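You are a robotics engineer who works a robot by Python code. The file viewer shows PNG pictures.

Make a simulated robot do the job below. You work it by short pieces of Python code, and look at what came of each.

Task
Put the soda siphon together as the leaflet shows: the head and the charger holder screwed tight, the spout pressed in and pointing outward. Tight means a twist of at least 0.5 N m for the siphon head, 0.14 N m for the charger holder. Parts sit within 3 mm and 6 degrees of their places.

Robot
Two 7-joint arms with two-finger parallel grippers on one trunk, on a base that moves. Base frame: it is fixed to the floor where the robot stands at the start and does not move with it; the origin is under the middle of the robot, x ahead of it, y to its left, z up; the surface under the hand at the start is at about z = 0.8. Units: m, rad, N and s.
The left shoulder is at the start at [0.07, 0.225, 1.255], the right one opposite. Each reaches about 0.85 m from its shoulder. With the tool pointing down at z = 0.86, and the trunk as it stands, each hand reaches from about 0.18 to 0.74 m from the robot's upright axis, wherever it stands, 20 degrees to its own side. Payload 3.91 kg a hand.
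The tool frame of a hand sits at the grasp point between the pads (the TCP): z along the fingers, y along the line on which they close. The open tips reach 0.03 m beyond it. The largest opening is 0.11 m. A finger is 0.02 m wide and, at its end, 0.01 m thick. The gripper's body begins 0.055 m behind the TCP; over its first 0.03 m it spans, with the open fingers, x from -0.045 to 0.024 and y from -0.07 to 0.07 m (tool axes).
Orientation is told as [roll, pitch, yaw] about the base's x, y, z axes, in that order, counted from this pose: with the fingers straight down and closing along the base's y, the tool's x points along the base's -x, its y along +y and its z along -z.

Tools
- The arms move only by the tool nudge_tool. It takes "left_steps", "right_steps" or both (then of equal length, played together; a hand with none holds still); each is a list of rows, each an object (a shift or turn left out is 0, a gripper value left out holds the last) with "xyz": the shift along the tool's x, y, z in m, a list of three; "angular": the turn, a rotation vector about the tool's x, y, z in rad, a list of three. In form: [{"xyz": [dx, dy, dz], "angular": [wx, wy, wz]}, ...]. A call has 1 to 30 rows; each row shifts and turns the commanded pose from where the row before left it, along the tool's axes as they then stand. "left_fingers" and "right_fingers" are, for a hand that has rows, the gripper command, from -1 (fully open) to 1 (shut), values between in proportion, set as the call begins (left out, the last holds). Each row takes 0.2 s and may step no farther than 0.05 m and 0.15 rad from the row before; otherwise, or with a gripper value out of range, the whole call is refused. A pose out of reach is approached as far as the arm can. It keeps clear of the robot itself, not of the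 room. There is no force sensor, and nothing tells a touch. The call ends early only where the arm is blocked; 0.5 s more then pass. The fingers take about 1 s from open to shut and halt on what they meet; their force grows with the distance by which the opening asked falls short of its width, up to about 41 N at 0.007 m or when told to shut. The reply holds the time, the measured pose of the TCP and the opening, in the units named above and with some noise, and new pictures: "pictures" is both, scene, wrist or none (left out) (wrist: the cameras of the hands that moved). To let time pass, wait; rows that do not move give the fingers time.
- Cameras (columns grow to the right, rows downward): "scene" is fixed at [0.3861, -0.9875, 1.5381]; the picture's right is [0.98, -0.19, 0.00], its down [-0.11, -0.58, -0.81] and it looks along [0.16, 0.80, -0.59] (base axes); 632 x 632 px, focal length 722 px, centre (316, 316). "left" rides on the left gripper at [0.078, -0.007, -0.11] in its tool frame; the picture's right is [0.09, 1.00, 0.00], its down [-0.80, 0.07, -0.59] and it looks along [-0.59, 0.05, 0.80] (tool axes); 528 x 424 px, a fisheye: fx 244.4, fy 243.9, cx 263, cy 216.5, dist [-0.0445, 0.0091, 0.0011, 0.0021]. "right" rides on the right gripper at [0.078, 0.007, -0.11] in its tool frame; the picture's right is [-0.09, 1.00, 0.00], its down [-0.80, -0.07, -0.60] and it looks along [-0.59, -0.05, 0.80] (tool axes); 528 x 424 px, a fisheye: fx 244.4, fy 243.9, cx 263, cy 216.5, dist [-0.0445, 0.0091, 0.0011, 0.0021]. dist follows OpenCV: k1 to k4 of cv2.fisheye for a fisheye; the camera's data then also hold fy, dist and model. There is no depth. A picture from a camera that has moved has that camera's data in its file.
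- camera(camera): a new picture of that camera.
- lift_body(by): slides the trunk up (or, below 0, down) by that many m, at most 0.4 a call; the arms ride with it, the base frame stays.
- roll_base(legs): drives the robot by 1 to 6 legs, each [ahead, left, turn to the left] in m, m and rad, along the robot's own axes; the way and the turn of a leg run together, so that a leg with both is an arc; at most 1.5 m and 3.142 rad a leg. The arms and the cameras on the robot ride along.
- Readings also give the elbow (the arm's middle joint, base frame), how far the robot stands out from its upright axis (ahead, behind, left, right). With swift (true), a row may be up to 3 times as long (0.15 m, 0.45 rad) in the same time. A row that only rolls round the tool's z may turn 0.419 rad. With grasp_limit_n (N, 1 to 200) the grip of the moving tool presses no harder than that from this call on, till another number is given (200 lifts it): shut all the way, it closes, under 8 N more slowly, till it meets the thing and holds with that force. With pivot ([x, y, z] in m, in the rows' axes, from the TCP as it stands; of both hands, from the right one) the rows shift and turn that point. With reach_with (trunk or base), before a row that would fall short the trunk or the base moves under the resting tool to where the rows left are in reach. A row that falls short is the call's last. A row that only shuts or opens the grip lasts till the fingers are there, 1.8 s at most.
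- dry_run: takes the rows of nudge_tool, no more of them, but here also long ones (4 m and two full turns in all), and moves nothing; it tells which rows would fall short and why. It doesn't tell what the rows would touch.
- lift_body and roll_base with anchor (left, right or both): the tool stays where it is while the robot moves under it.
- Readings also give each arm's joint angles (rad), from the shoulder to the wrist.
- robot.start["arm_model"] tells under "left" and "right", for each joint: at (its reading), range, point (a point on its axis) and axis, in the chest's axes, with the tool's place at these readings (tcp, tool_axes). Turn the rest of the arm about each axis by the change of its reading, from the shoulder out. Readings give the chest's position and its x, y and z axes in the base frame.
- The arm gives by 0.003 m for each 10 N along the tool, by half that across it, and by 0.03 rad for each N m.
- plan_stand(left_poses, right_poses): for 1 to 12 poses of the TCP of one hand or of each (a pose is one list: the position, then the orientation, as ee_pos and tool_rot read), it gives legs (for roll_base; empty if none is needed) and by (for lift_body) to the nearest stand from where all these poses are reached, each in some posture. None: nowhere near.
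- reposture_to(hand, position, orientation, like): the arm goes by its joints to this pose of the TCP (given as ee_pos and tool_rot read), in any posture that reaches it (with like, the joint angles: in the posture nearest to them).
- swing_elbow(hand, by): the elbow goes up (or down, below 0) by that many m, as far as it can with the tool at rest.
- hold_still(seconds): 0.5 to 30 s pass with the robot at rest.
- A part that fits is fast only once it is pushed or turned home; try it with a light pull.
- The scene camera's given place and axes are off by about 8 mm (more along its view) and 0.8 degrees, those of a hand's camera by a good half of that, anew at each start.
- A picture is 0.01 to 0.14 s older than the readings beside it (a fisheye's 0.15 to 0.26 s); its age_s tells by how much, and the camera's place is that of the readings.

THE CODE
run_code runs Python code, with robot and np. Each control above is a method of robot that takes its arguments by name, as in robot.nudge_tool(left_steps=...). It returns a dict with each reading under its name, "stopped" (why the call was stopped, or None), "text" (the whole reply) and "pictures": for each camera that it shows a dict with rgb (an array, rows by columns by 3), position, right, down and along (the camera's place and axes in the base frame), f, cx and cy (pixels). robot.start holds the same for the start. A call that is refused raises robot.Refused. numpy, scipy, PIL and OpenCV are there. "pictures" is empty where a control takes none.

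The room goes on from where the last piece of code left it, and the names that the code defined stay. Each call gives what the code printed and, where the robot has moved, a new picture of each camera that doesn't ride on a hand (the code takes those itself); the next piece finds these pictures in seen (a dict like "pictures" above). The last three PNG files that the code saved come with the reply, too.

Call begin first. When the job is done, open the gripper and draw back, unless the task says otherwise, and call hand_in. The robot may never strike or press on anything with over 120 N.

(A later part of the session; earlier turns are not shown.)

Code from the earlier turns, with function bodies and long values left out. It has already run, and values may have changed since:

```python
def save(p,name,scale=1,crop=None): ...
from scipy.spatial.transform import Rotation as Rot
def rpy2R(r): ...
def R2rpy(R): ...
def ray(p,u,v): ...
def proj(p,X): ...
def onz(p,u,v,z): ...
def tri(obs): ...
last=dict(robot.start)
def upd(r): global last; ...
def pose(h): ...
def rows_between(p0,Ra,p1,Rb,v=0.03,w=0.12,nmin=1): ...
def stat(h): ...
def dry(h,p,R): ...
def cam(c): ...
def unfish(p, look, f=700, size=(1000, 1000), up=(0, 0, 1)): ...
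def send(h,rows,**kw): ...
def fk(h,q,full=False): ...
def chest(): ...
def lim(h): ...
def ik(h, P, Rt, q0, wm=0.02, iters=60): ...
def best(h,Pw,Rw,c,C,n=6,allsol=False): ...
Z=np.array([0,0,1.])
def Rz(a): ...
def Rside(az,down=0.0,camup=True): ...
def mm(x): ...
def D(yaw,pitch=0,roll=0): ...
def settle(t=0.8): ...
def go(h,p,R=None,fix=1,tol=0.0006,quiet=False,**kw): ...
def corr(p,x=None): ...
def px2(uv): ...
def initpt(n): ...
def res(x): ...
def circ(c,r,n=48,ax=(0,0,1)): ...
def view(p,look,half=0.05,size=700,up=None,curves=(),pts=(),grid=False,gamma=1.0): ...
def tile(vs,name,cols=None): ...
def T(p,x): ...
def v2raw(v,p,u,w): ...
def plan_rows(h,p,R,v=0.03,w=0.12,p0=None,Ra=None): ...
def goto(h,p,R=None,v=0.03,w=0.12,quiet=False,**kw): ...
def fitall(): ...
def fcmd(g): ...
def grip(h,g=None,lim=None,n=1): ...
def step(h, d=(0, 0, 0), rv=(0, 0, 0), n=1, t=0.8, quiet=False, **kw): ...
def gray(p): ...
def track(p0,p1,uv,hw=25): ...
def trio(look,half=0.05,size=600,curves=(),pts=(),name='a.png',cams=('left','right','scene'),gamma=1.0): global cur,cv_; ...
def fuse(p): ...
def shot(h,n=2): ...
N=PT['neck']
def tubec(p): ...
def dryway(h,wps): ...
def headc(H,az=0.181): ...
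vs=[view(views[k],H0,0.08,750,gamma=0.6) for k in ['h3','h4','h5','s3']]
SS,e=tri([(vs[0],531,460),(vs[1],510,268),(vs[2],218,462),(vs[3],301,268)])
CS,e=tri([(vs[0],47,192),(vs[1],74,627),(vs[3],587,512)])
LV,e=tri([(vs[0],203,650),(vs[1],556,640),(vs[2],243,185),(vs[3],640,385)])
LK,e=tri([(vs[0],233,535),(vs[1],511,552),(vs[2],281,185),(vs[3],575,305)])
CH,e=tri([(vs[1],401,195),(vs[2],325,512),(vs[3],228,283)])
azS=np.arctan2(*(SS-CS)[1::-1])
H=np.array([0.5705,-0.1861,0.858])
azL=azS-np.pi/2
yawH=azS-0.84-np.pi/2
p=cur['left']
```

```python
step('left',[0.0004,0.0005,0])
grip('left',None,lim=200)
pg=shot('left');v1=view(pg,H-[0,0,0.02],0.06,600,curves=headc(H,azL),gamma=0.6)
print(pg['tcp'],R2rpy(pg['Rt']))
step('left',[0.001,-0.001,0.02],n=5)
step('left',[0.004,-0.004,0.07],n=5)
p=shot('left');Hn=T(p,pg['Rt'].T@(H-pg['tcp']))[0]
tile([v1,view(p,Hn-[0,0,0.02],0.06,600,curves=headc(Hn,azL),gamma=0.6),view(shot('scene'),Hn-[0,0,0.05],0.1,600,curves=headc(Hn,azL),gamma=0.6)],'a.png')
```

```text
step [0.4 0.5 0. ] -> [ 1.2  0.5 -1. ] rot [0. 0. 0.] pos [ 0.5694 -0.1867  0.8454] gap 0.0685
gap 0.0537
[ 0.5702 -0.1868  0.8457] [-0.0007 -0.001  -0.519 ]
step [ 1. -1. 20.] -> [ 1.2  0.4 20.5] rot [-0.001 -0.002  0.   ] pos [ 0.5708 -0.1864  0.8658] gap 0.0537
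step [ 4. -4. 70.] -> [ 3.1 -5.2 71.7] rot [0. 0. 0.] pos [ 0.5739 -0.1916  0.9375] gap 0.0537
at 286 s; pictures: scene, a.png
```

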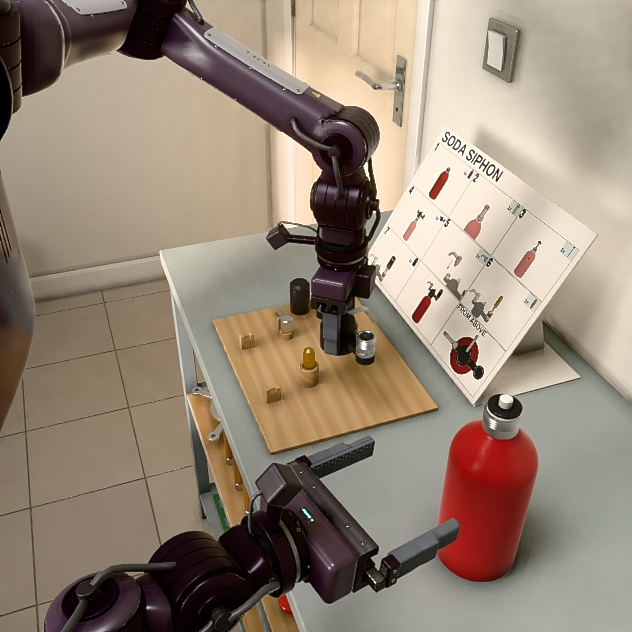

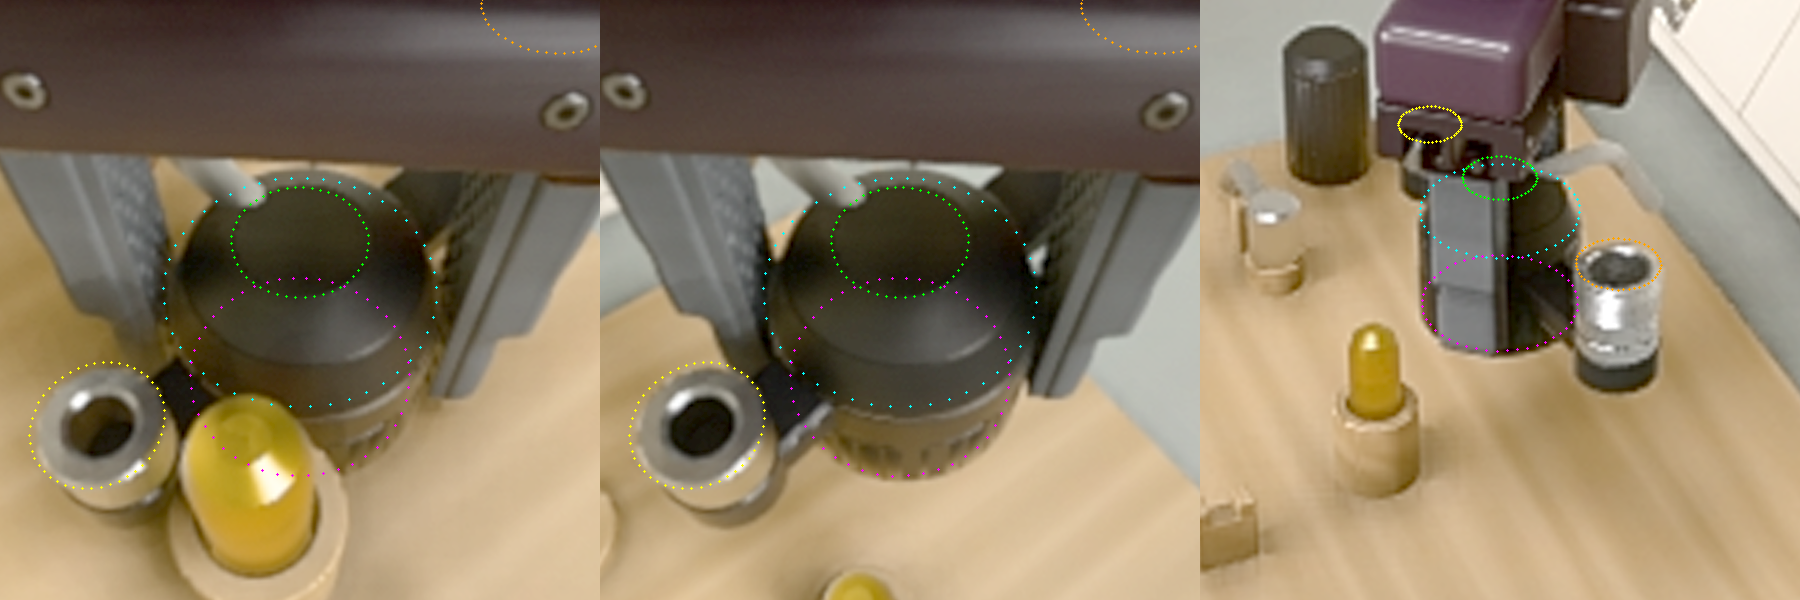

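```python
goto('left',[0.60,-0.24,1.12],D(-1.5),w=0.13,quiet=True)
go('left',[N[0],N[1],1.12],D(-3.04),w=0.13,fix=0)
go('left',[N[0],N[1],1.095],D(-3.04))
def heldc():
    p=shot('left');print('tcp',p['tcp'],R2rpy(p['Rt']))
    return [circ(T(p,[0,0,0.0387])[0],0.026,ax=p['Rt'][:,2]),circ(N,0.019)]
trio(N+[0,0,0.025],0.045,600,curves=heldc(),cams=('right','scene'),gamma=0.8);va=list(cv_.values())
go('left',[N[0],N[1],1.095],D(-1.5),fix=0,quiet=True)
go('left',[N[0],N[1],1.095],D(0.1))
trio(N+[0,0,0.025],0.045,600,curves=heldc(),cams=('right','scene'),gamma=0.8);va+=list(cv_.values())
tile(va,'a.png',2)
```

```text
left pos [ 0.6816 -0.4922  1.1195] rot [-0.001  0.001 -3.041] gap 0.0537 q [ 1.967  0.302 -2.145  1.401 -1.189  0.442 -0.309] t 291.6
  err [ 0.0002 -0.003  -0.0005] [ 0.0011 -0.0009 -0.001 ]
left pos [ 0.6823 -0.4865  1.0927] rot [-0.003 -0.001 -3.033] gap 0.0537 q [ 1.915  0.312 -2.161  1.393 -1.152  0.401 -0.307] t 294.8
  err [ 0.0009  0.0027 -0.0023] [0.0029 0.0013 0.007 ]
tcp [ 0.683  -0.486   1.0927] [-0.0022 -0.001  -3.0331]
left pos [ 0.6795 -0.4898  1.0949] rot [0.002 0.002 0.106] gap 0.0537 q [ 1.815  0.351 -1.984  1.36  -1.299  0.288  2.761] t 303.9
  err [-0.0019 -0.0006 -0.0001] [0.0018 0.0022 0.006 ]
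tcp [ 0.6808 -0.4895  1.0945] [0.0018 0.0013 0.1055]
at 304 s; pictures: scene, a.png
```

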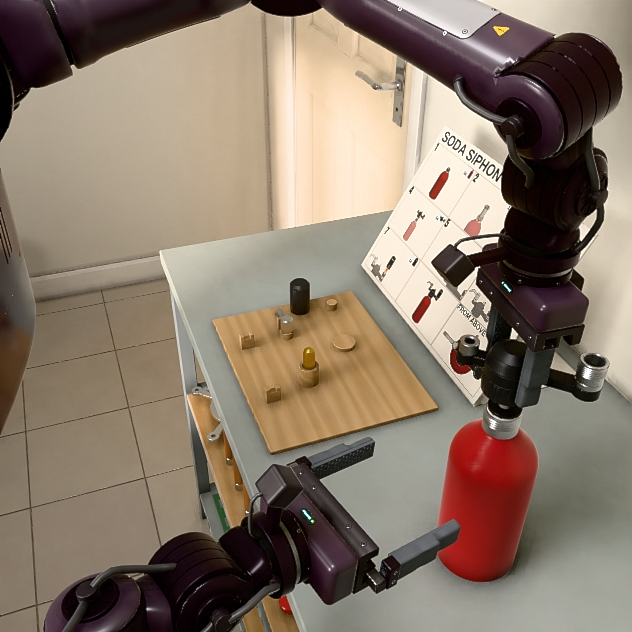

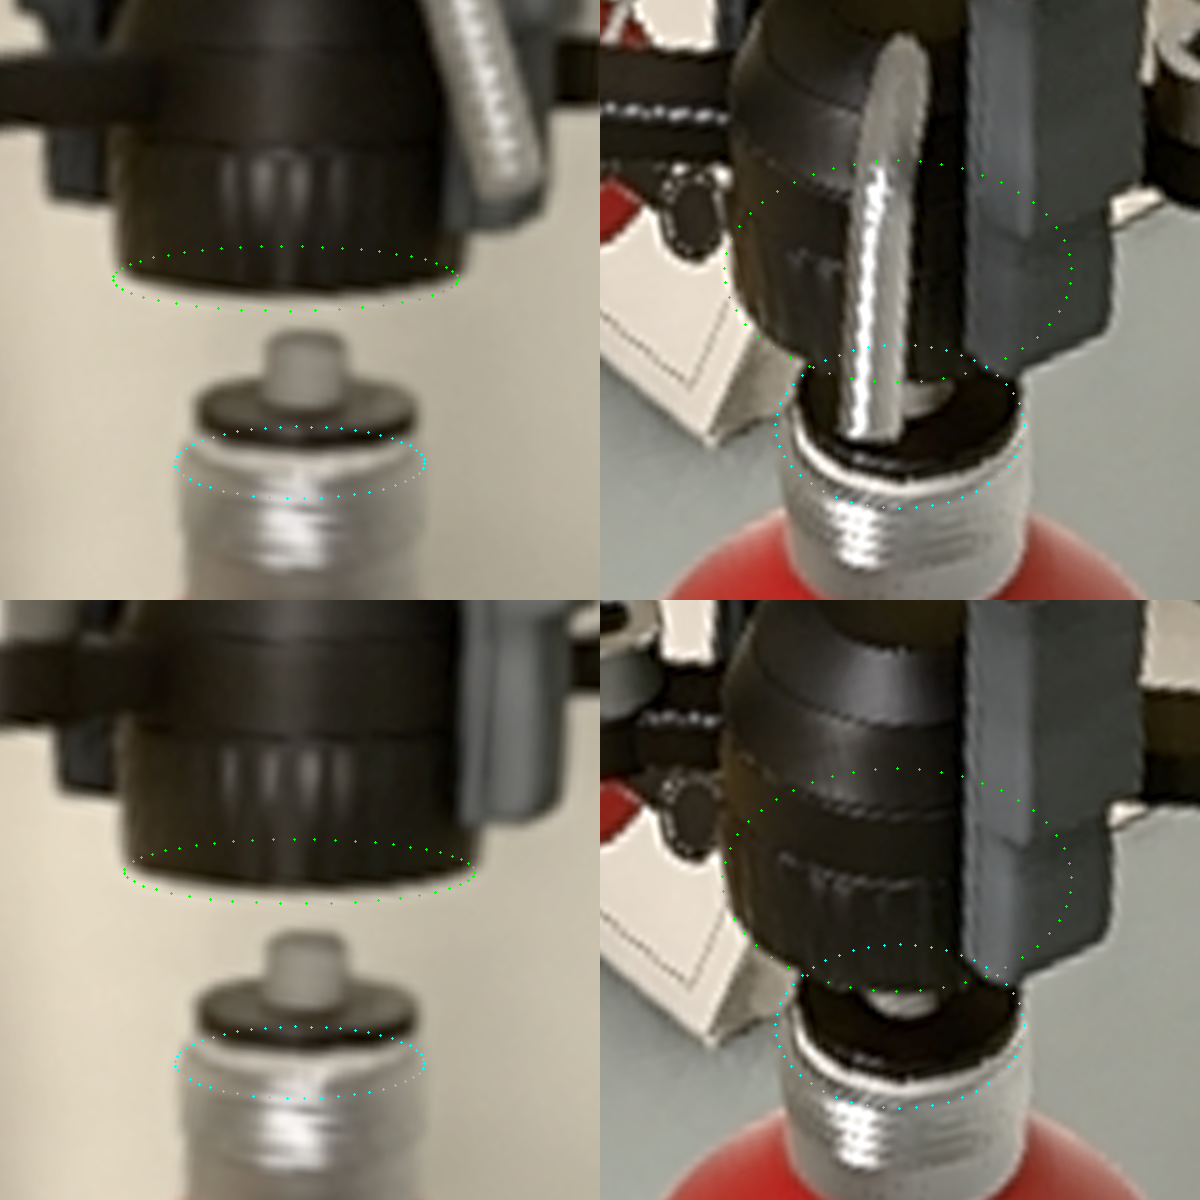

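```python
step('left',[0.0011,0.0001,-0.02],n=6)
trio(N+[0,0,0.015],0.045,600,curves=heldc(),cams=('left','right','scene'),gamma=0.8)
```

```text
step [  1.1   0.1 -20. ] -> [  2.8   0.6 -19. ] rot [0. 0. 0.] pos [ 0.6823 -0.4892  1.0759] gap 0.0537
tcp [ 0.6833 -0.4886  1.0758] [0.0028 0.0019 0.1044]
at 306 s; pictures: scene, a.png
```

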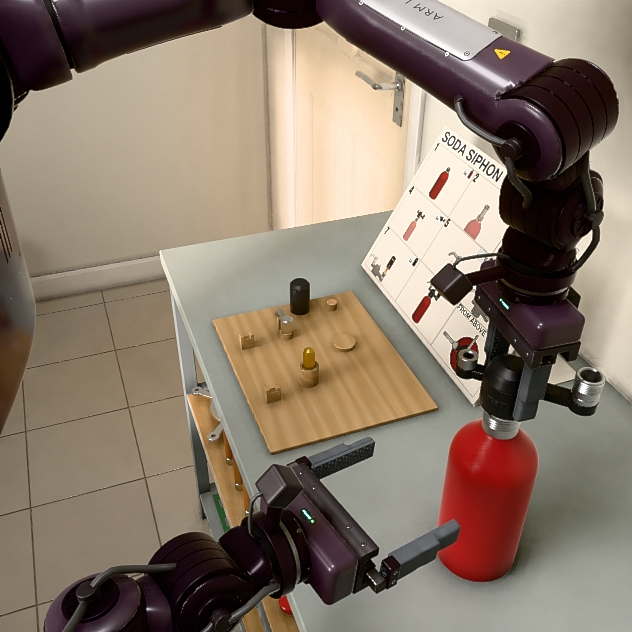

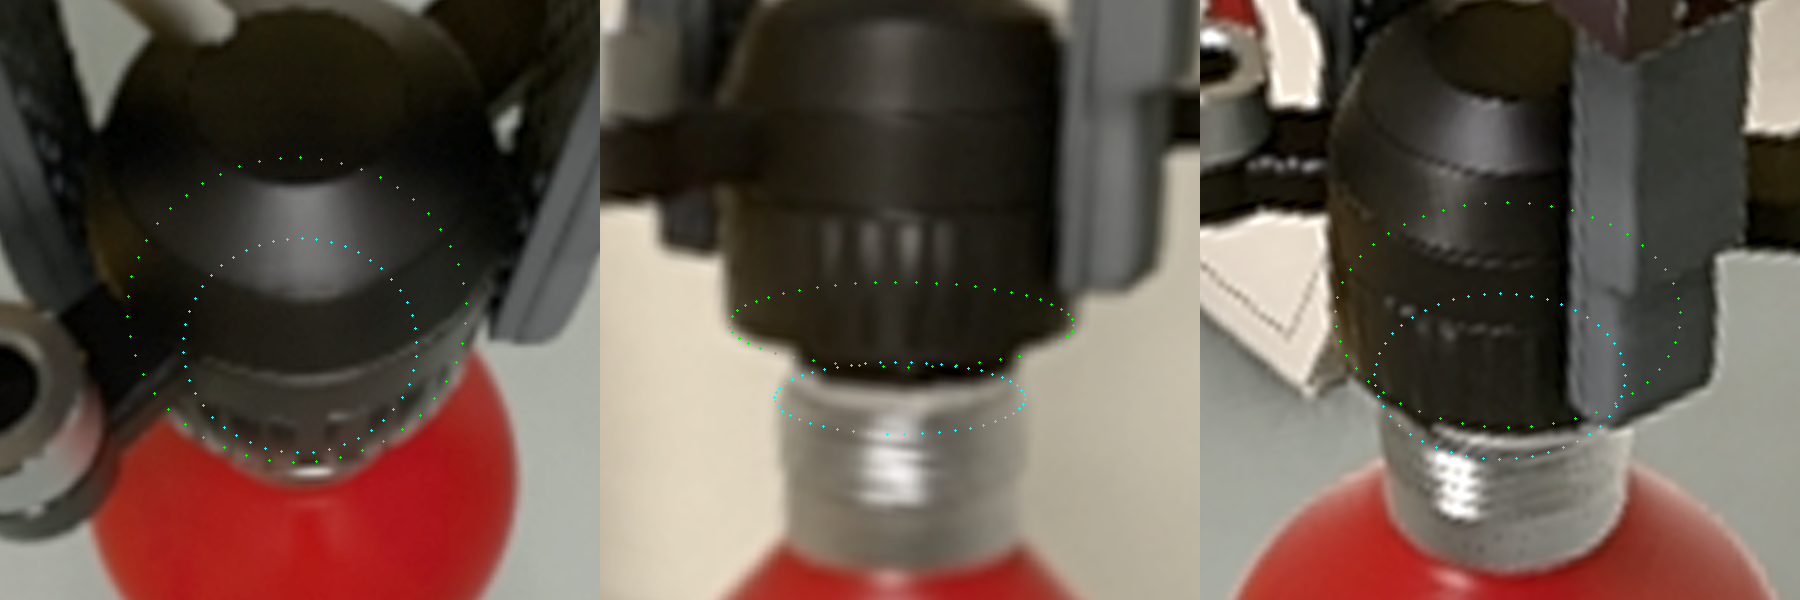

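```python
def mover(c,X,hw=14):
    p0=shot(c);uv=proj(corr(p0),X)[0]
    def f():
        p1=shot(c);duv=track(p0,p1,uv,hw);q=corr(p0)
        o,d=ray(q,*(uv+duv));o0,d0=ray(q,*uv);n=np.array([d0[0],d0[1],0]);n/=np.linalg.norm(n)
        Y=o+d*((X-o)@n)/(d@n)-X
        return np.array([Y@np.cross(n,Z),Y[2]])*1000
    return f
tp=pose('left')[0]
fh=mover('right',tp+[0.0,-0.028,-0.01],12);fb=mover('right',N-[0,0,0.035],14)
step('left',[0,-0.0005,-0.005],n=3);print(fh(),fb())
for i in range(5):
    step('left',[0,0,-0.002],n=2,t=0.6);print(-5-2*(i+1),fh(),fb())
trio(N+[0,0,0.015],0.045,600,curves=heldc(),cams=('left','right','scene'),gamma=0.8)
```

```text
step [ 0.  -0.5 -5. ] -> [ 0.  -0.4 -5.7] rot [0. 0. 0.] pos [ 0.6823 -0.4896  1.0702] gap 0.0537
[ 0.5471 -4.4251] [0.2015 0.0123]
step [ 0.  0. -2.] -> [-0.2 -1.2 -2.9] rot [0. 0. 0.] pos [ 0.6821 -0.4908  1.0673] gap 0.0537
-7 [ 1.1228 -7.9171] [0.1857 0.5452]
step [ 0.  0. -2.] -> [ 0.4  0.4 -2.1] rot [0. 0. 0.] pos [ 0.6825 -0.4904  1.0652] gap 0.0537
-9 [ 0.7557 -9.5336] [0.1345 0.2034]
step [ 0.  0. -2.] -> [-0.9  0.  -0.4] rot [0. 0. 0.] pos [ 0.6816 -0.4904  1.0648] gap 0.0537
-11 [  0.4753 -11.2611] [0.1372 0.3943]
step [ 0.  0. -2.] -> [ 0.9  0.7 -5.3] rot [-0.001  0.002  0.   ] pos [ 0.6825 -0.4897  1.0595] gap 0.0537
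-13 [  0.3397 -14.8728] [0.5899 0.7795]
step [ 0.  0. -2.] -> [-1.4 -0.2  1.1] rot [ 0.001 -0.004 -0.   ] pos [ 0.6811 -0.4899  1.0606] gap 0.0537
-15 [  0.5126 -14.9212] [0.7149 0.5292]
tcp [ 0.6822 -0.4895  1.06  ] [ 0.0035 -0.001   0.1057]
at 314 s; pictures: scene, a.png
```

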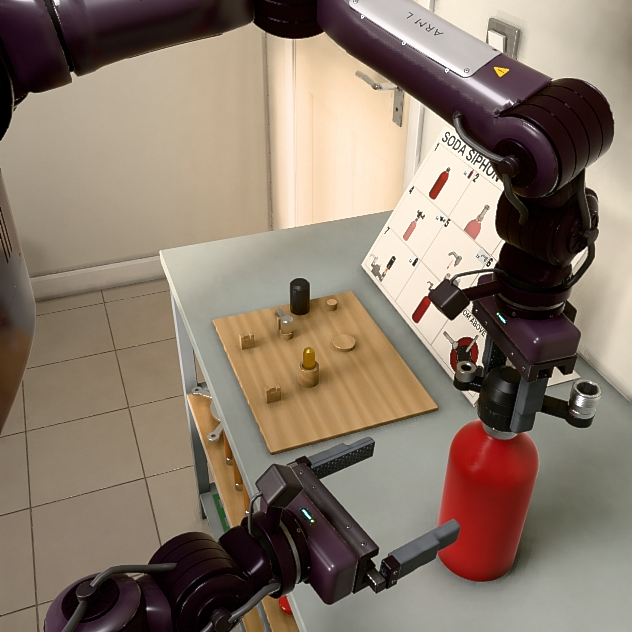

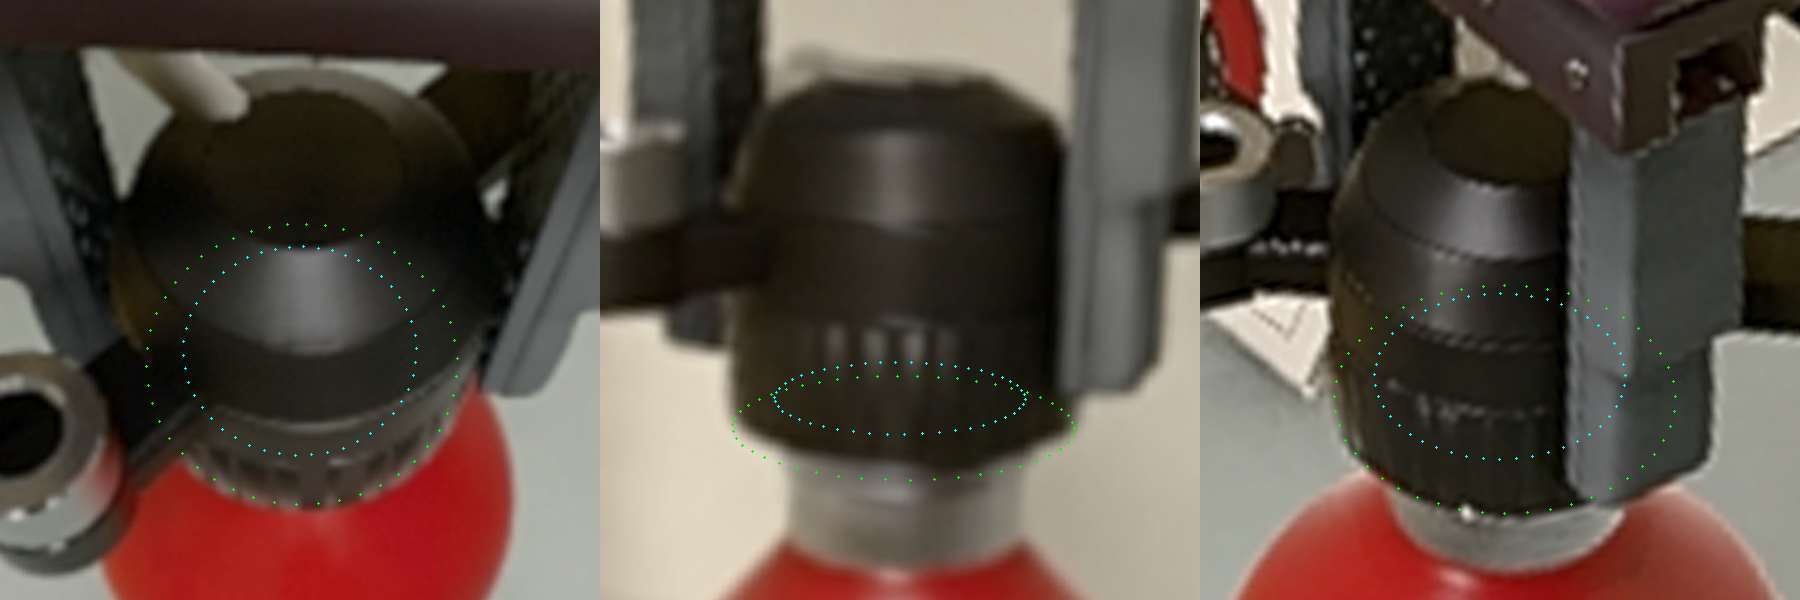

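```python
step('left',[0,0,-0.0015],n=2,t=0.6);print(-16.5,fh(),fb())
azB=0.95;RB=Rside(azB,0.1);dB=RB[:,2]
PB=np.array([N[0],N[1],0.905])-dB*0.012
wpsB=[([0.555,-0.63,0.97],Rside(0.8,0.1)),(PB-dB*0.10,RB),(PB,RB)]
dryway('right',wpsB)
```

```text
step [ 0.   0.  -1.5] -> [0.5 0.  0. ] rot [-0.     0.002  0.   ] pos [ 0.6816 -0.4899  1.0606] gap 0.0537
-16.5 [  0.6628 -14.9996] [0.887  0.6864]
4 every row is in reach
at 315 s; pictures: scene
```

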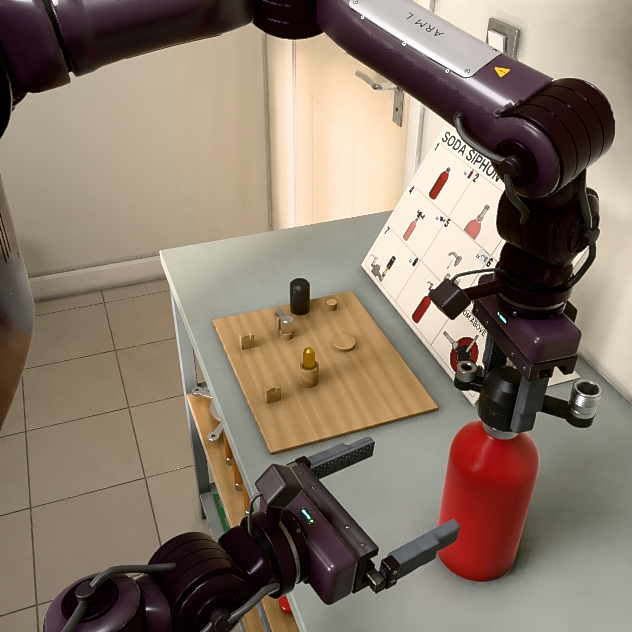

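```python
N=np.array([0.6818,-0.4896,1.0258])
PB=np.array([N[0],N[1],0.905])-dB*0.012
goto('right',*wpsB[0],v=0.02,w=0.08)
go('right',PB-dB*0.10,RB,v=0.02,w=0.08)
def botc(N): return [circ([N[0],N[1],z],0.047) for z in (0.905,0.955,0.81)]
trio([N[0],N[1],0.92],0.11,700,curves=botc(N),cams=('right','scene'))
p=cur['right'];print(p['Rt'].T@(np.array([N[0],N[1],0.905])-p['tcp']));stat('left')
```

```text
right pos [ 0.5567 -0.63    0.9701] rot [-0.046  1.475 -2.383] gap 0.1099 q [ 0.161  0.799 -1.086  1.751  0.229  0.258 -2.55 ] t 316.9
  err [0.0017 0.     0.0001] [0.0062 0.0002 0.0044]
right pos [ 0.6172 -0.5808  0.9158] rot [ 0.034  1.468 -2.159] gap 0.1099 q [ 0.38   0.527 -1.162  1.318  0.056  0.44  -2.56 ] t 320.2
  err [ 0.0002 -0.0006 -0.0004] [-0.0043 -0.0012 -0.0012]
[ 0.0008 -0.0007  0.1125]
left pos [ 0.6826 -0.489   1.0618] rot [0.002 0.002 0.106] gap 0.0537 q [ 1.747  0.339 -1.998  1.326 -1.253  0.244  2.752] t 320.2
at 320 s; pictures: scene, a.png
```

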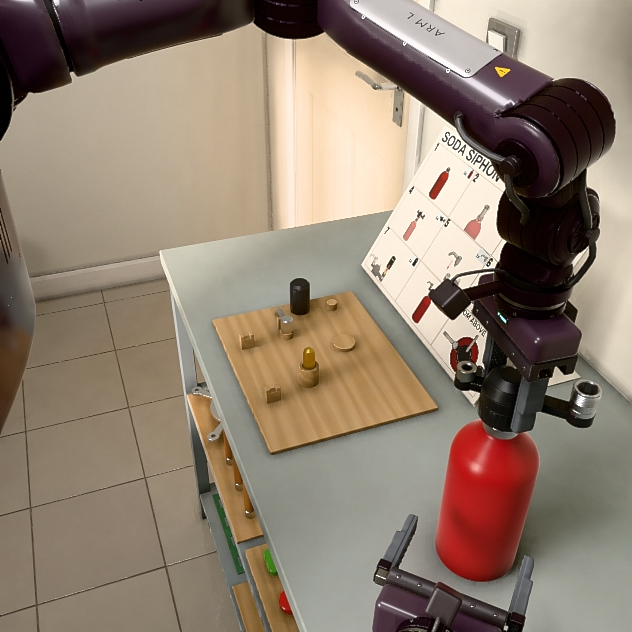

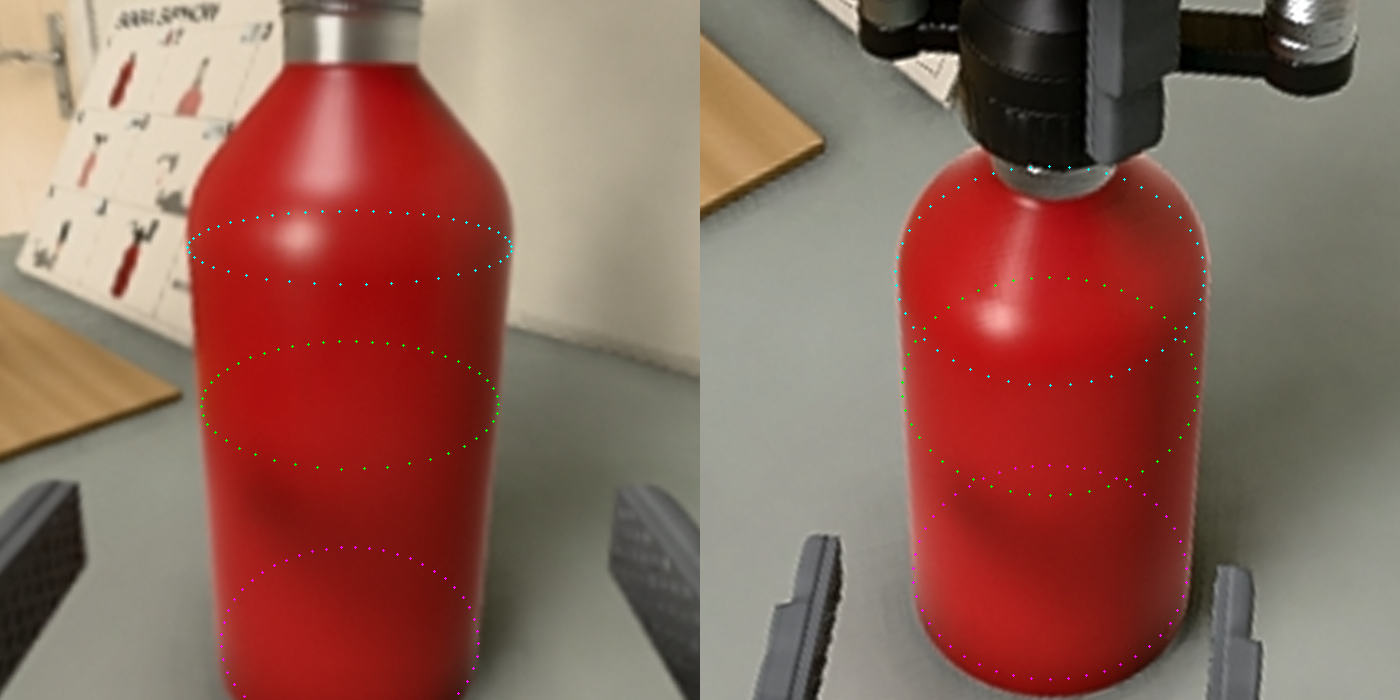

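```python
go('right',PB-dB*0.04,RB,v=0.012,fix=0)
go('right',PB,RB,v=0.008,fix=0)
p=shot('right');print(p['Rt'].T@(np.array([N[0],N[1],0.905])-p['tcp']),p['Rt'].T@Z)
trio([N[0],N[1],0.93],0.085,700,curves=botc(N),cams=('right','scene'))
save(cur['right'],'r.png',2)
```

```text
right pos [ 0.6515 -0.5325  0.9098] rot [-0.006  1.477 -2.202] gap 0.1099 q [ 0.461  0.342 -1.182  1.119  0.044  0.449 -2.564] t 322.7
  err [-0.0002 -0.0008 -0.0004] [ 0.0054 -0.0032 -0.0044]
right pos [ 0.6749 -0.5     0.9057] rot [ 0.016  1.468 -2.167] gap 0.1099 q [ 0.527  0.209 -1.199  0.953  0.03   0.466 -2.564] t 325.1
  err [ 0.     -0.0007 -0.0005] [-0.0032  0.0003  0.0087]
[ 0.0007 -0.001   0.0129] [ 0.9948  0.0012 -0.1017]
at 325 s; pictures: scene, a.png, r.png
```

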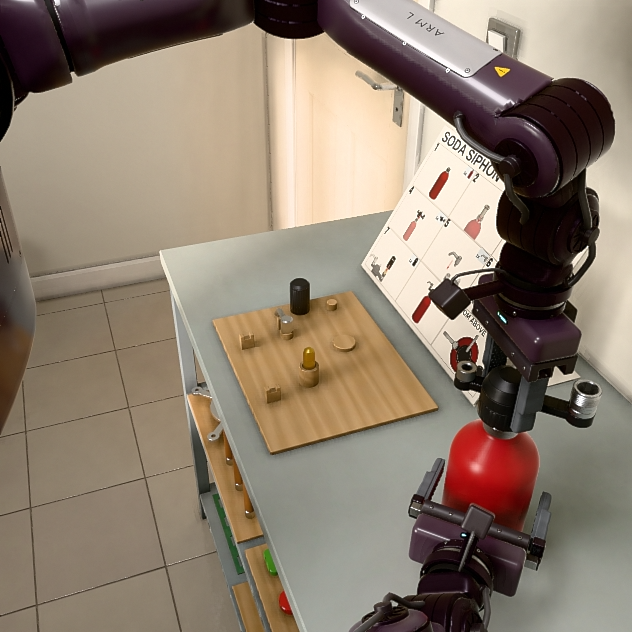

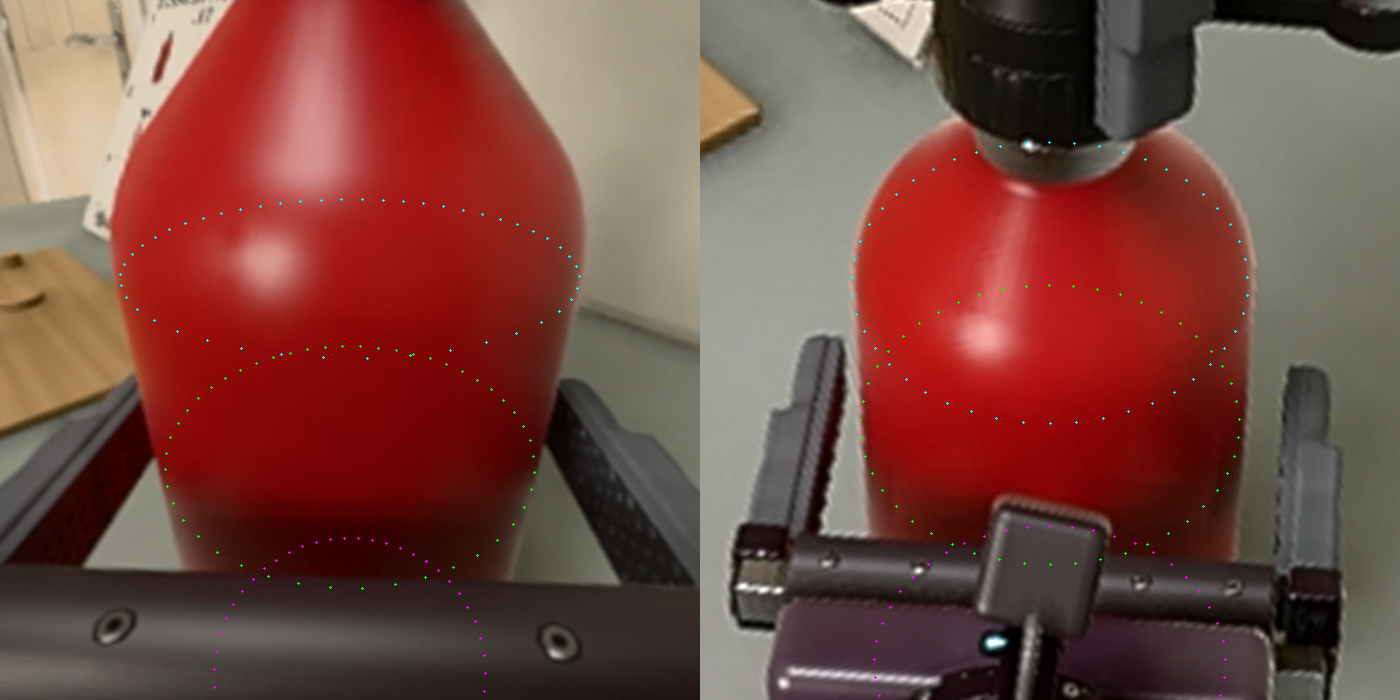

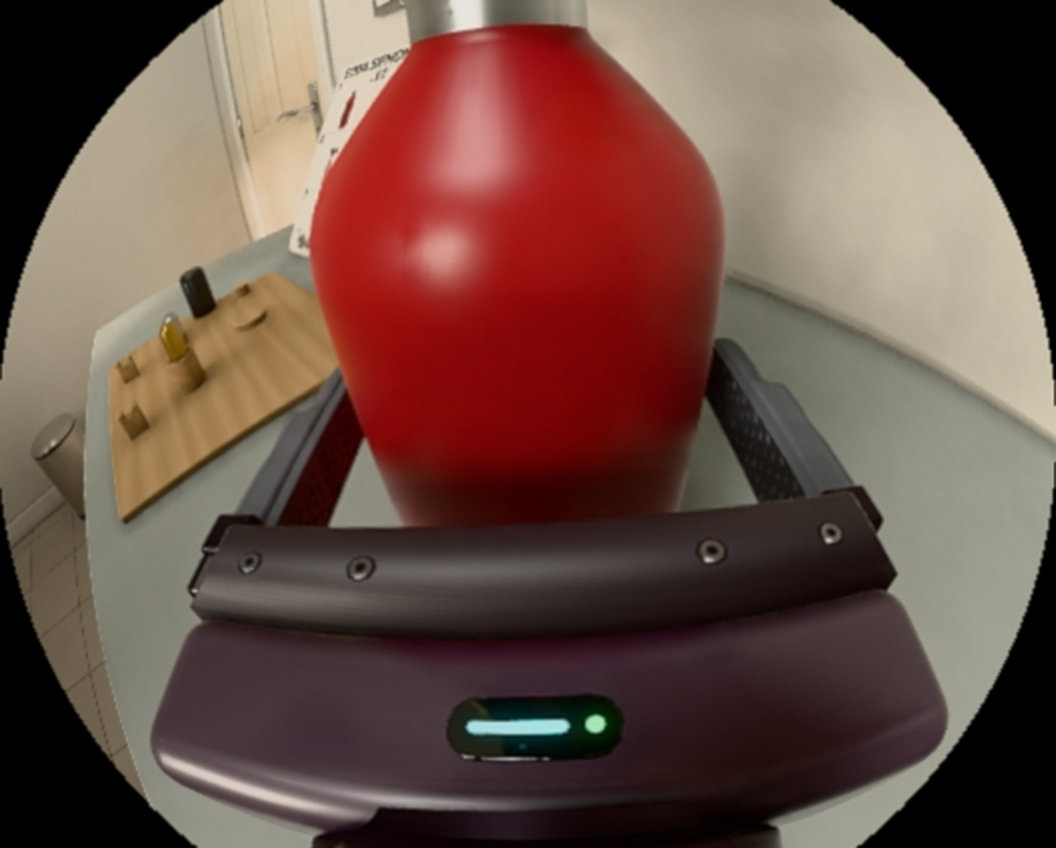

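```python
fb=mover('scene',np.array([N[0],N[1],0.97])+0.045*np.array([-0.86,0.5,0]),12)
step('right',pose('right')[1]@np.array([0,-0.0012,0]))
p=shot('right');print(p['Rt'].T@(np.array([N[0],N[1],0.905])-p['tcp']))
grip('right',None,lim=6);print(fb())
grip('right',None,lim=200);print(fb())
stat('right');stat('left')
trio([N[0],N[1],1.0],0.085,700,curves=botc(N),cams=('left','scene'))
```

```text
step [-0.9821  0.6895 -0.002 ] -> [-1.1  1.6  0.3] rot [0. 0. 0.] pos [ 0.6738 -0.4984  0.906 ] gap 0.1099
[0.0001 0.0009 0.0115]
gap 0.0933
[0.075  0.0875]
gap 0.0928
[0.0842 0.0883]
right pos [ 0.6738 -0.4994  0.9064] rot [-0.004  1.465 -2.188] gap 0.0928 q [ 0.525  0.211 -1.201  0.958  0.03   0.459 -2.562] t 330.1
left pos [ 0.6826 -0.4887  1.0618] rot [0.001 0.002 0.104] gap 0.0537 q [ 1.747  0.34  -1.997  1.33  -1.251  0.244  2.752] t 330.1
at 330 s; pictures: scene, a.png
```

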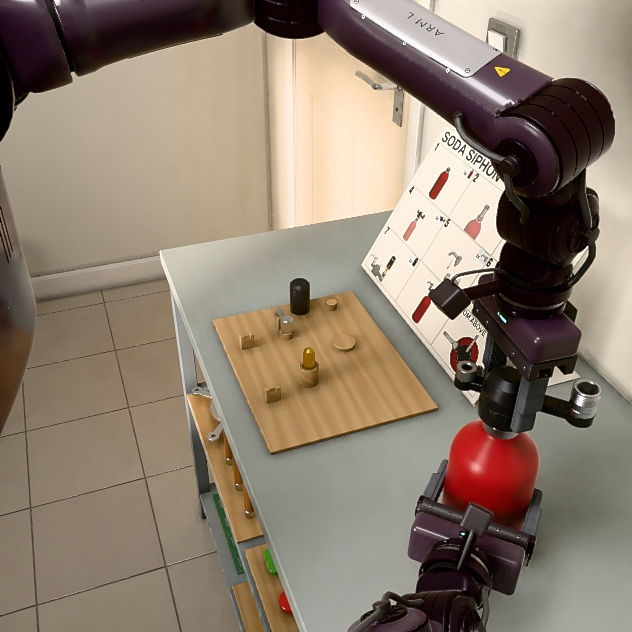

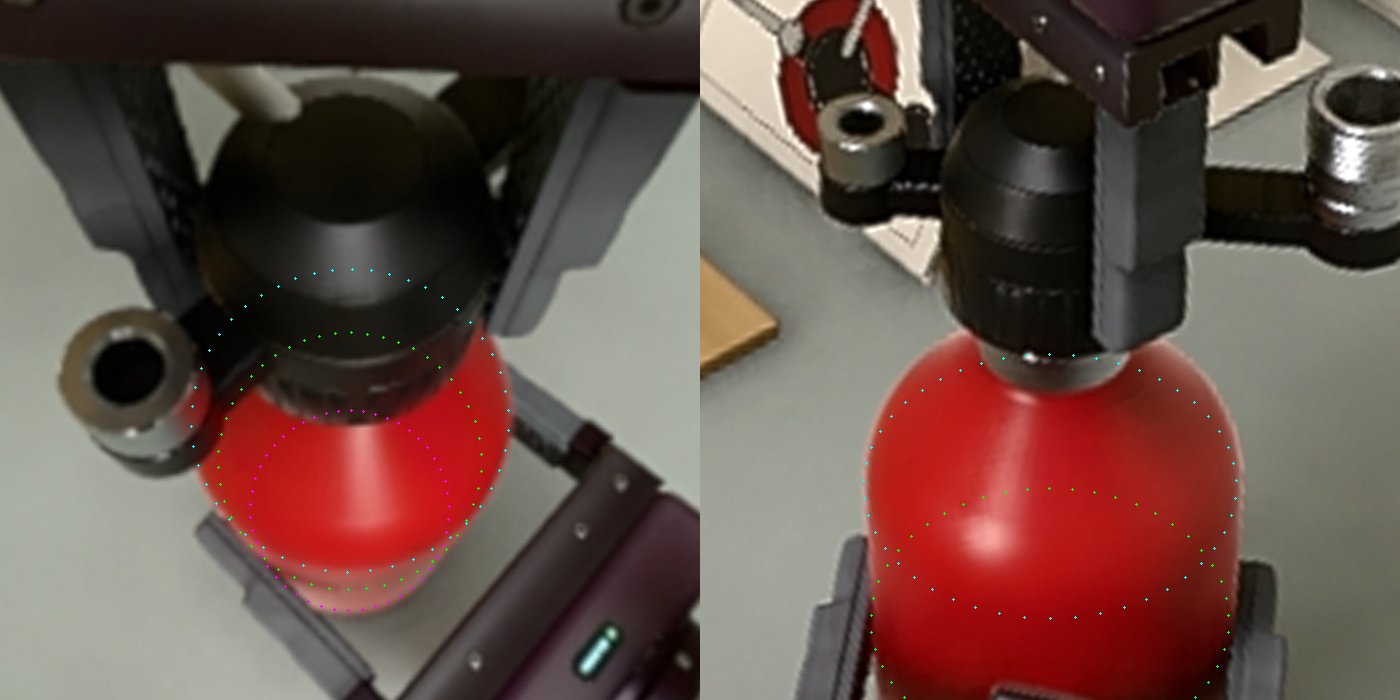

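```python
def wrap(a): return (a+np.pi)%(2*np.pi)-np.pi
SC={}
def screw_init(feat,hw=14):
    p=shot('left');SC.update(yaw=R2rpy(p['Rt'])[2],tot=0,dz=0,z0=p['tcp'][2],p0=p,uv=proj(corr(p),T(p,feat))[0],hw=hw,q70=last['left_joint angles'][6],r0=pose('right'))
    print('init',p['tcp'],R2rpy(p['Rt']),SC['uv'])
def screw(a,dz=0.0,w=0.1,dxy=(0,0),t=0.7):
    n=max(1,int(np.ceil(abs(a)/w-1e-9)));Rc=pose('left')[1];rows=[]
    for i in range(n):
        rows.append({'xyz':(Rc.T@np.array([dxy[0],dxy[1],-dz])/n).tolist(),'angular':[0,0,a/n]});Rc=Rc@Rz(a/n)
    r=send('left',rows);settle(t)
    SC['tot']+=a;SC['dz']+=dz
    p=shot('left');rp=R2rpy(p['Rt']);lag=wrap(rp[2]-(SC['yaw']-SC['tot']))
    try: sl=track(SC['p0'],p,SC['uv'],SC['hw'])
    except Exception as e: sl=np.array([np.nan,np.nan])
    rr=Rot.from_matrix(pose('right')[1]@SC['r0'][1].T).as_rotvec()
    tz=p['Rt'][:,2]
    print('tot %.2f lag %.3f  dzcmd %.1f dz %.1f xy'%(SC['tot'],lag,SC['dz']*1000,(SC['z0']-p['tcp'][2])*1000),p['tcp'][:2],'tilt',tz[:2].round(3),'slip',sl.round(1),'gap',last['left_finger_gap'],'q7',last['left_joint angles'][6],'Rrot',rr.round(3))
    SC['p']=p
    return lag,sl,r
ssT=pg['Rt'].T@(np.array([0.5561,-0.1433,0.8527])-pg['tcp'])
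screw_init(ssT,16)
for i in range(6):
    lag,sl,r=screw(0.5,0.0003)
    if abs(lag)>0.016 or r['stopped']: break
trio([N[0],N[1],1.03],0.085,700,cams=('left','scene'))
```

```text
init [ 0.6827 -0.4889  1.061 ] [0.0009 0.0012 0.1035] [326.774 157.507]
tot 0.50 lag 0.002  dzcmd 0.3 dz 0.0 xy [ 0.6827 -0.489 ] tilt [-0.003  0.001] slip [ 0.1 -0. ] gap 0.0537 q7 2.293 Rrot [ 0.002 -0.001 -0.003]
tot 1.00 lag -0.000  dzcmd 0.6 dz 1.0 xy [ 0.6818 -0.4894] tilt [-0.    -0.001] slip [ 0.1 -0.2] gap 0.0537 q7 1.841 Rrot [-0.    -0.002 -0.005]
tot 1.50 lag 0.005  dzcmd 0.9 dz 0.8 xy [ 0.6813 -0.4898] tilt [-0.001  0.001] slip [-0.2 -0.2] gap 0.0537 q7 1.37 Rrot [ 0.001 -0.002  0.   ]
tot 2.00 lag 0.002  dzcmd 1.2 dz 1.6 xy [ 0.6817 -0.4892] tilt [-0.001 -0.002] slip [-0.2 -0.4] gap 0.0537 q7 0.871 Rrot [-0.001 -0.001 -0.003]
tot 2.50 lag -0.003  dzcmd 1.5 dz 1.7 xy [ 0.6817 -0.4894] tilt [-0.002 -0.   ] slip [-0.4 -0.2] gap 0.0537 q7 0.349 Rrot [ 0.    -0.002 -0.003]
tot 3.00 lag 0.000  dzcmd 1.8 dz 1.7 xy [ 0.6819 -0.4896] tilt [-0.003  0.   ] slip [ 0.  -0.6] gap 0.0537 q7 -0.117 Rrot [ 0.    -0.002 -0.003]
at 342 s; pictures: scene, a.png
```

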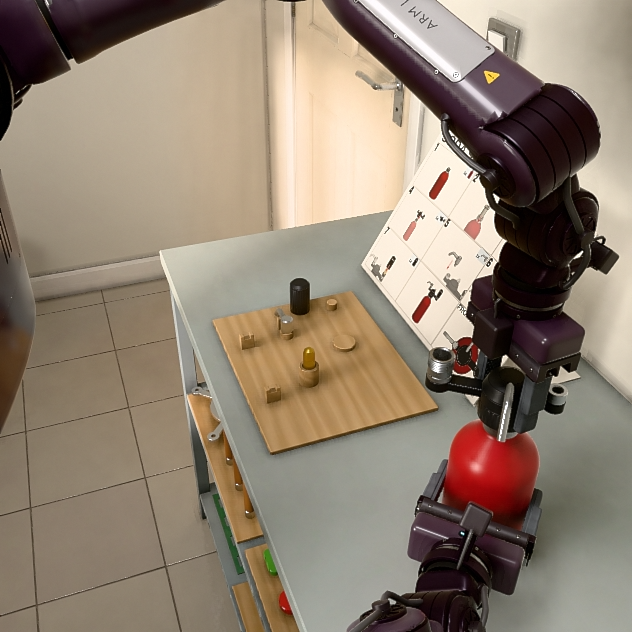

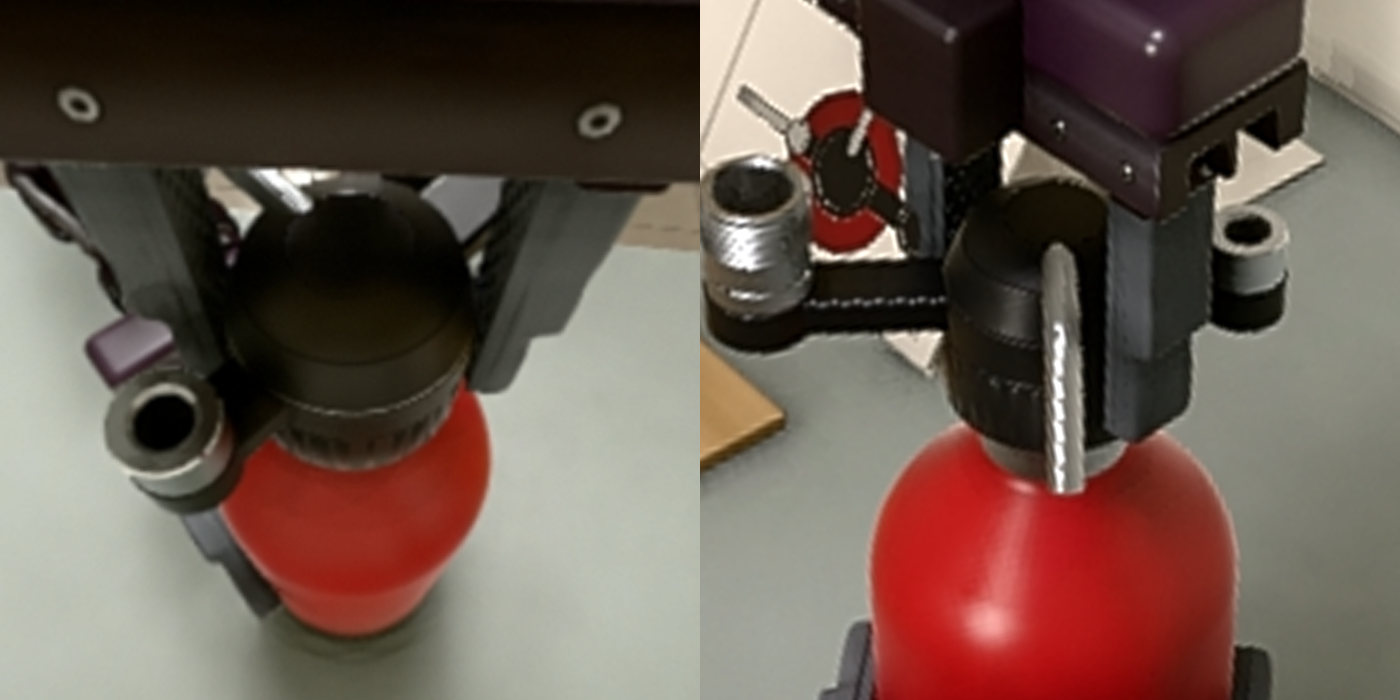

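```python
for i in range(7):
    lag,sl,r=screw(0.38,0.0002)
    if abs(lag)>0.014 or r['stopped'] or np.abs(sl).max()>2 or last['left_joint angles'][6]<-2.5: break
trio([N[0],N[1],1.03],0.085,700,cams=('left','scene'))
```

```text
tot 3.38 lag 0.001  dzcmd 2.0 dz 2.1 xy [ 0.6814 -0.4881] tilt [ 0. -0.] slip [-0.6 -0.6] gap 0.0537 q7 -0.532 Rrot [-0.001 -0.002 -0.007]
tot 3.76 lag -0.000  dzcmd 2.2 dz 1.7 xy [ 0.682 -0.488] tilt [-0.001  0.002] slip [-0.1  0.9] gap 0.0537 q7 -0.908 Rrot [ 0.001  0.001 -0.004]
tot 4.14 lag 0.001  dzcmd 2.4 dz 3.0 xy [ 0.6832 -0.4886] tilt [-0.001 -0.002] slip [-0.2  1.4] gap 0.0537 q7 -1.279 Rrot [-0.002  0.001 -0.005]
tot 4.52 lag 0.005  dzcmd 2.6 dz 2.9 xy [ 0.683  -0.4885] tilt [-0.002  0.001] slip [0.7 1. ] gap 0.0537 q7 -1.648 Rrot [ 0.001  0.001 -0.008]
tot 4.90 lag 0.004  dzcmd 2.8 dz 1.7 xy [ 0.6826 -0.4883] tilt [-0.003 -0.001] slip [0.7 0.2] gap 0.0537 q7 -2.051 Rrot [ 0.002 -0.001 -0.009]
tot 5.28 lag 0.008  dzcmd 3.0 dz 2.7 xy [ 0.6827 -0.4888] tilt [-0.003  0.   ] slip [ 0.5 -0.4] gap 0.0537 q7 -2.386 Rrot [ 0.003 -0.002 -0.006]
tot 5.66 lag 0.002  dzcmd 3.2 dz 3.5 xy [ 0.6822 -0.4887] tilt [-0.002  0.001] slip [-0.1 -0.3] gap 0.0537 q7 -2.721 Rrot [-0.    -0.002 -0.009]
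at 356 s; pictures: scene, a.png
```

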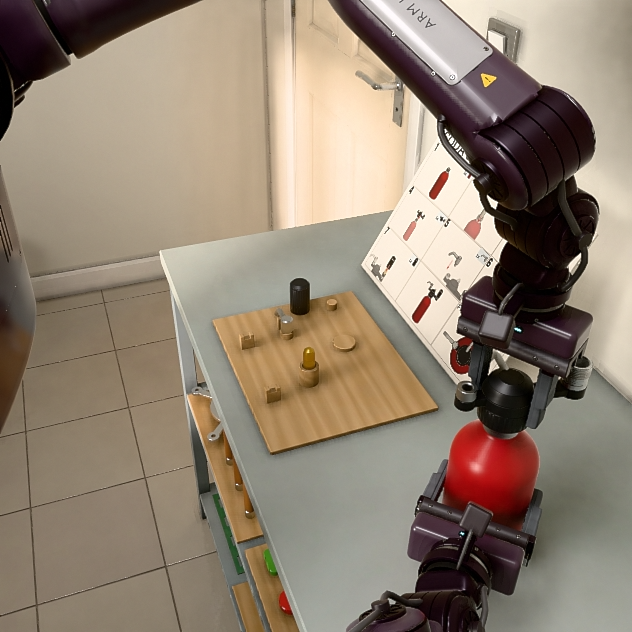

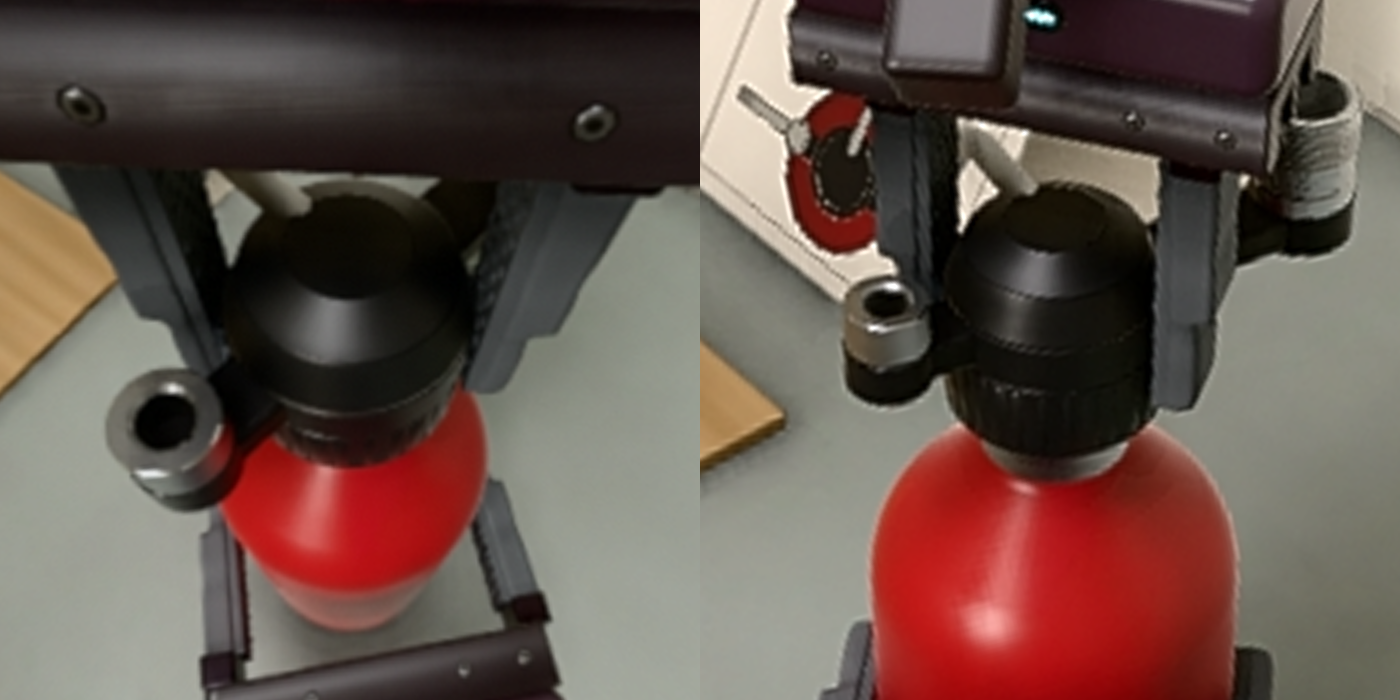

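```python
p=SC['p'];yaw1=R2rpy(p['Rt'])[2];azS=wrap(yaw1+np.pi/2+0.841);zH=1.0580+0.0123
N=np.array([0.6822,-0.4888,1.0258])
step('left',[0,0,0.002])
grip('left',0.068)
step('left',[0,0,0.068],n=6)
yaw2=azS+0.84-np.pi/2
print(yaw1,azS,yaw2)
send('left',[{'angular':[0,0,-4.82/16]}]*16);settle()
go('left',[N[0],N[1],1.115],D(yaw2),fix=0)
Hh=np.array([N[0],N[1],zH])
trio(Hh-[0,0,0.01],0.085,700,curves=headc(Hh,azS-np.pi/2),cams=('left','scene'),gamma=0.7)
```

```text
step [0. 0. 2.] -> [0. 0. 0.] rot [0. 0. 0.] pos [ 0.6815 -0.4887  1.0576] gap 0.0537
gap 0.0685
step [ 0.  0. 68.] -> [-1.3  0.7 68.6] rot [0. 0. 0.] pos [ 0.6818 -0.4894  1.1266] gap 0.0685
0.7284063707325987 3.1402026975274957 2.409406370732599
left pos [ 0.6826 -0.4894  1.1154] rot [0.006 0.002 2.405] gap 0.0685 q [ 2.     0.295 -2.215  1.426 -1.112  0.48  -1.112] t 371.9
  err [ 0.0004 -0.0006  0.0004] [-0.0058  0.0025 -0.0044]
at 372 s; pictures: scene, a.png
```

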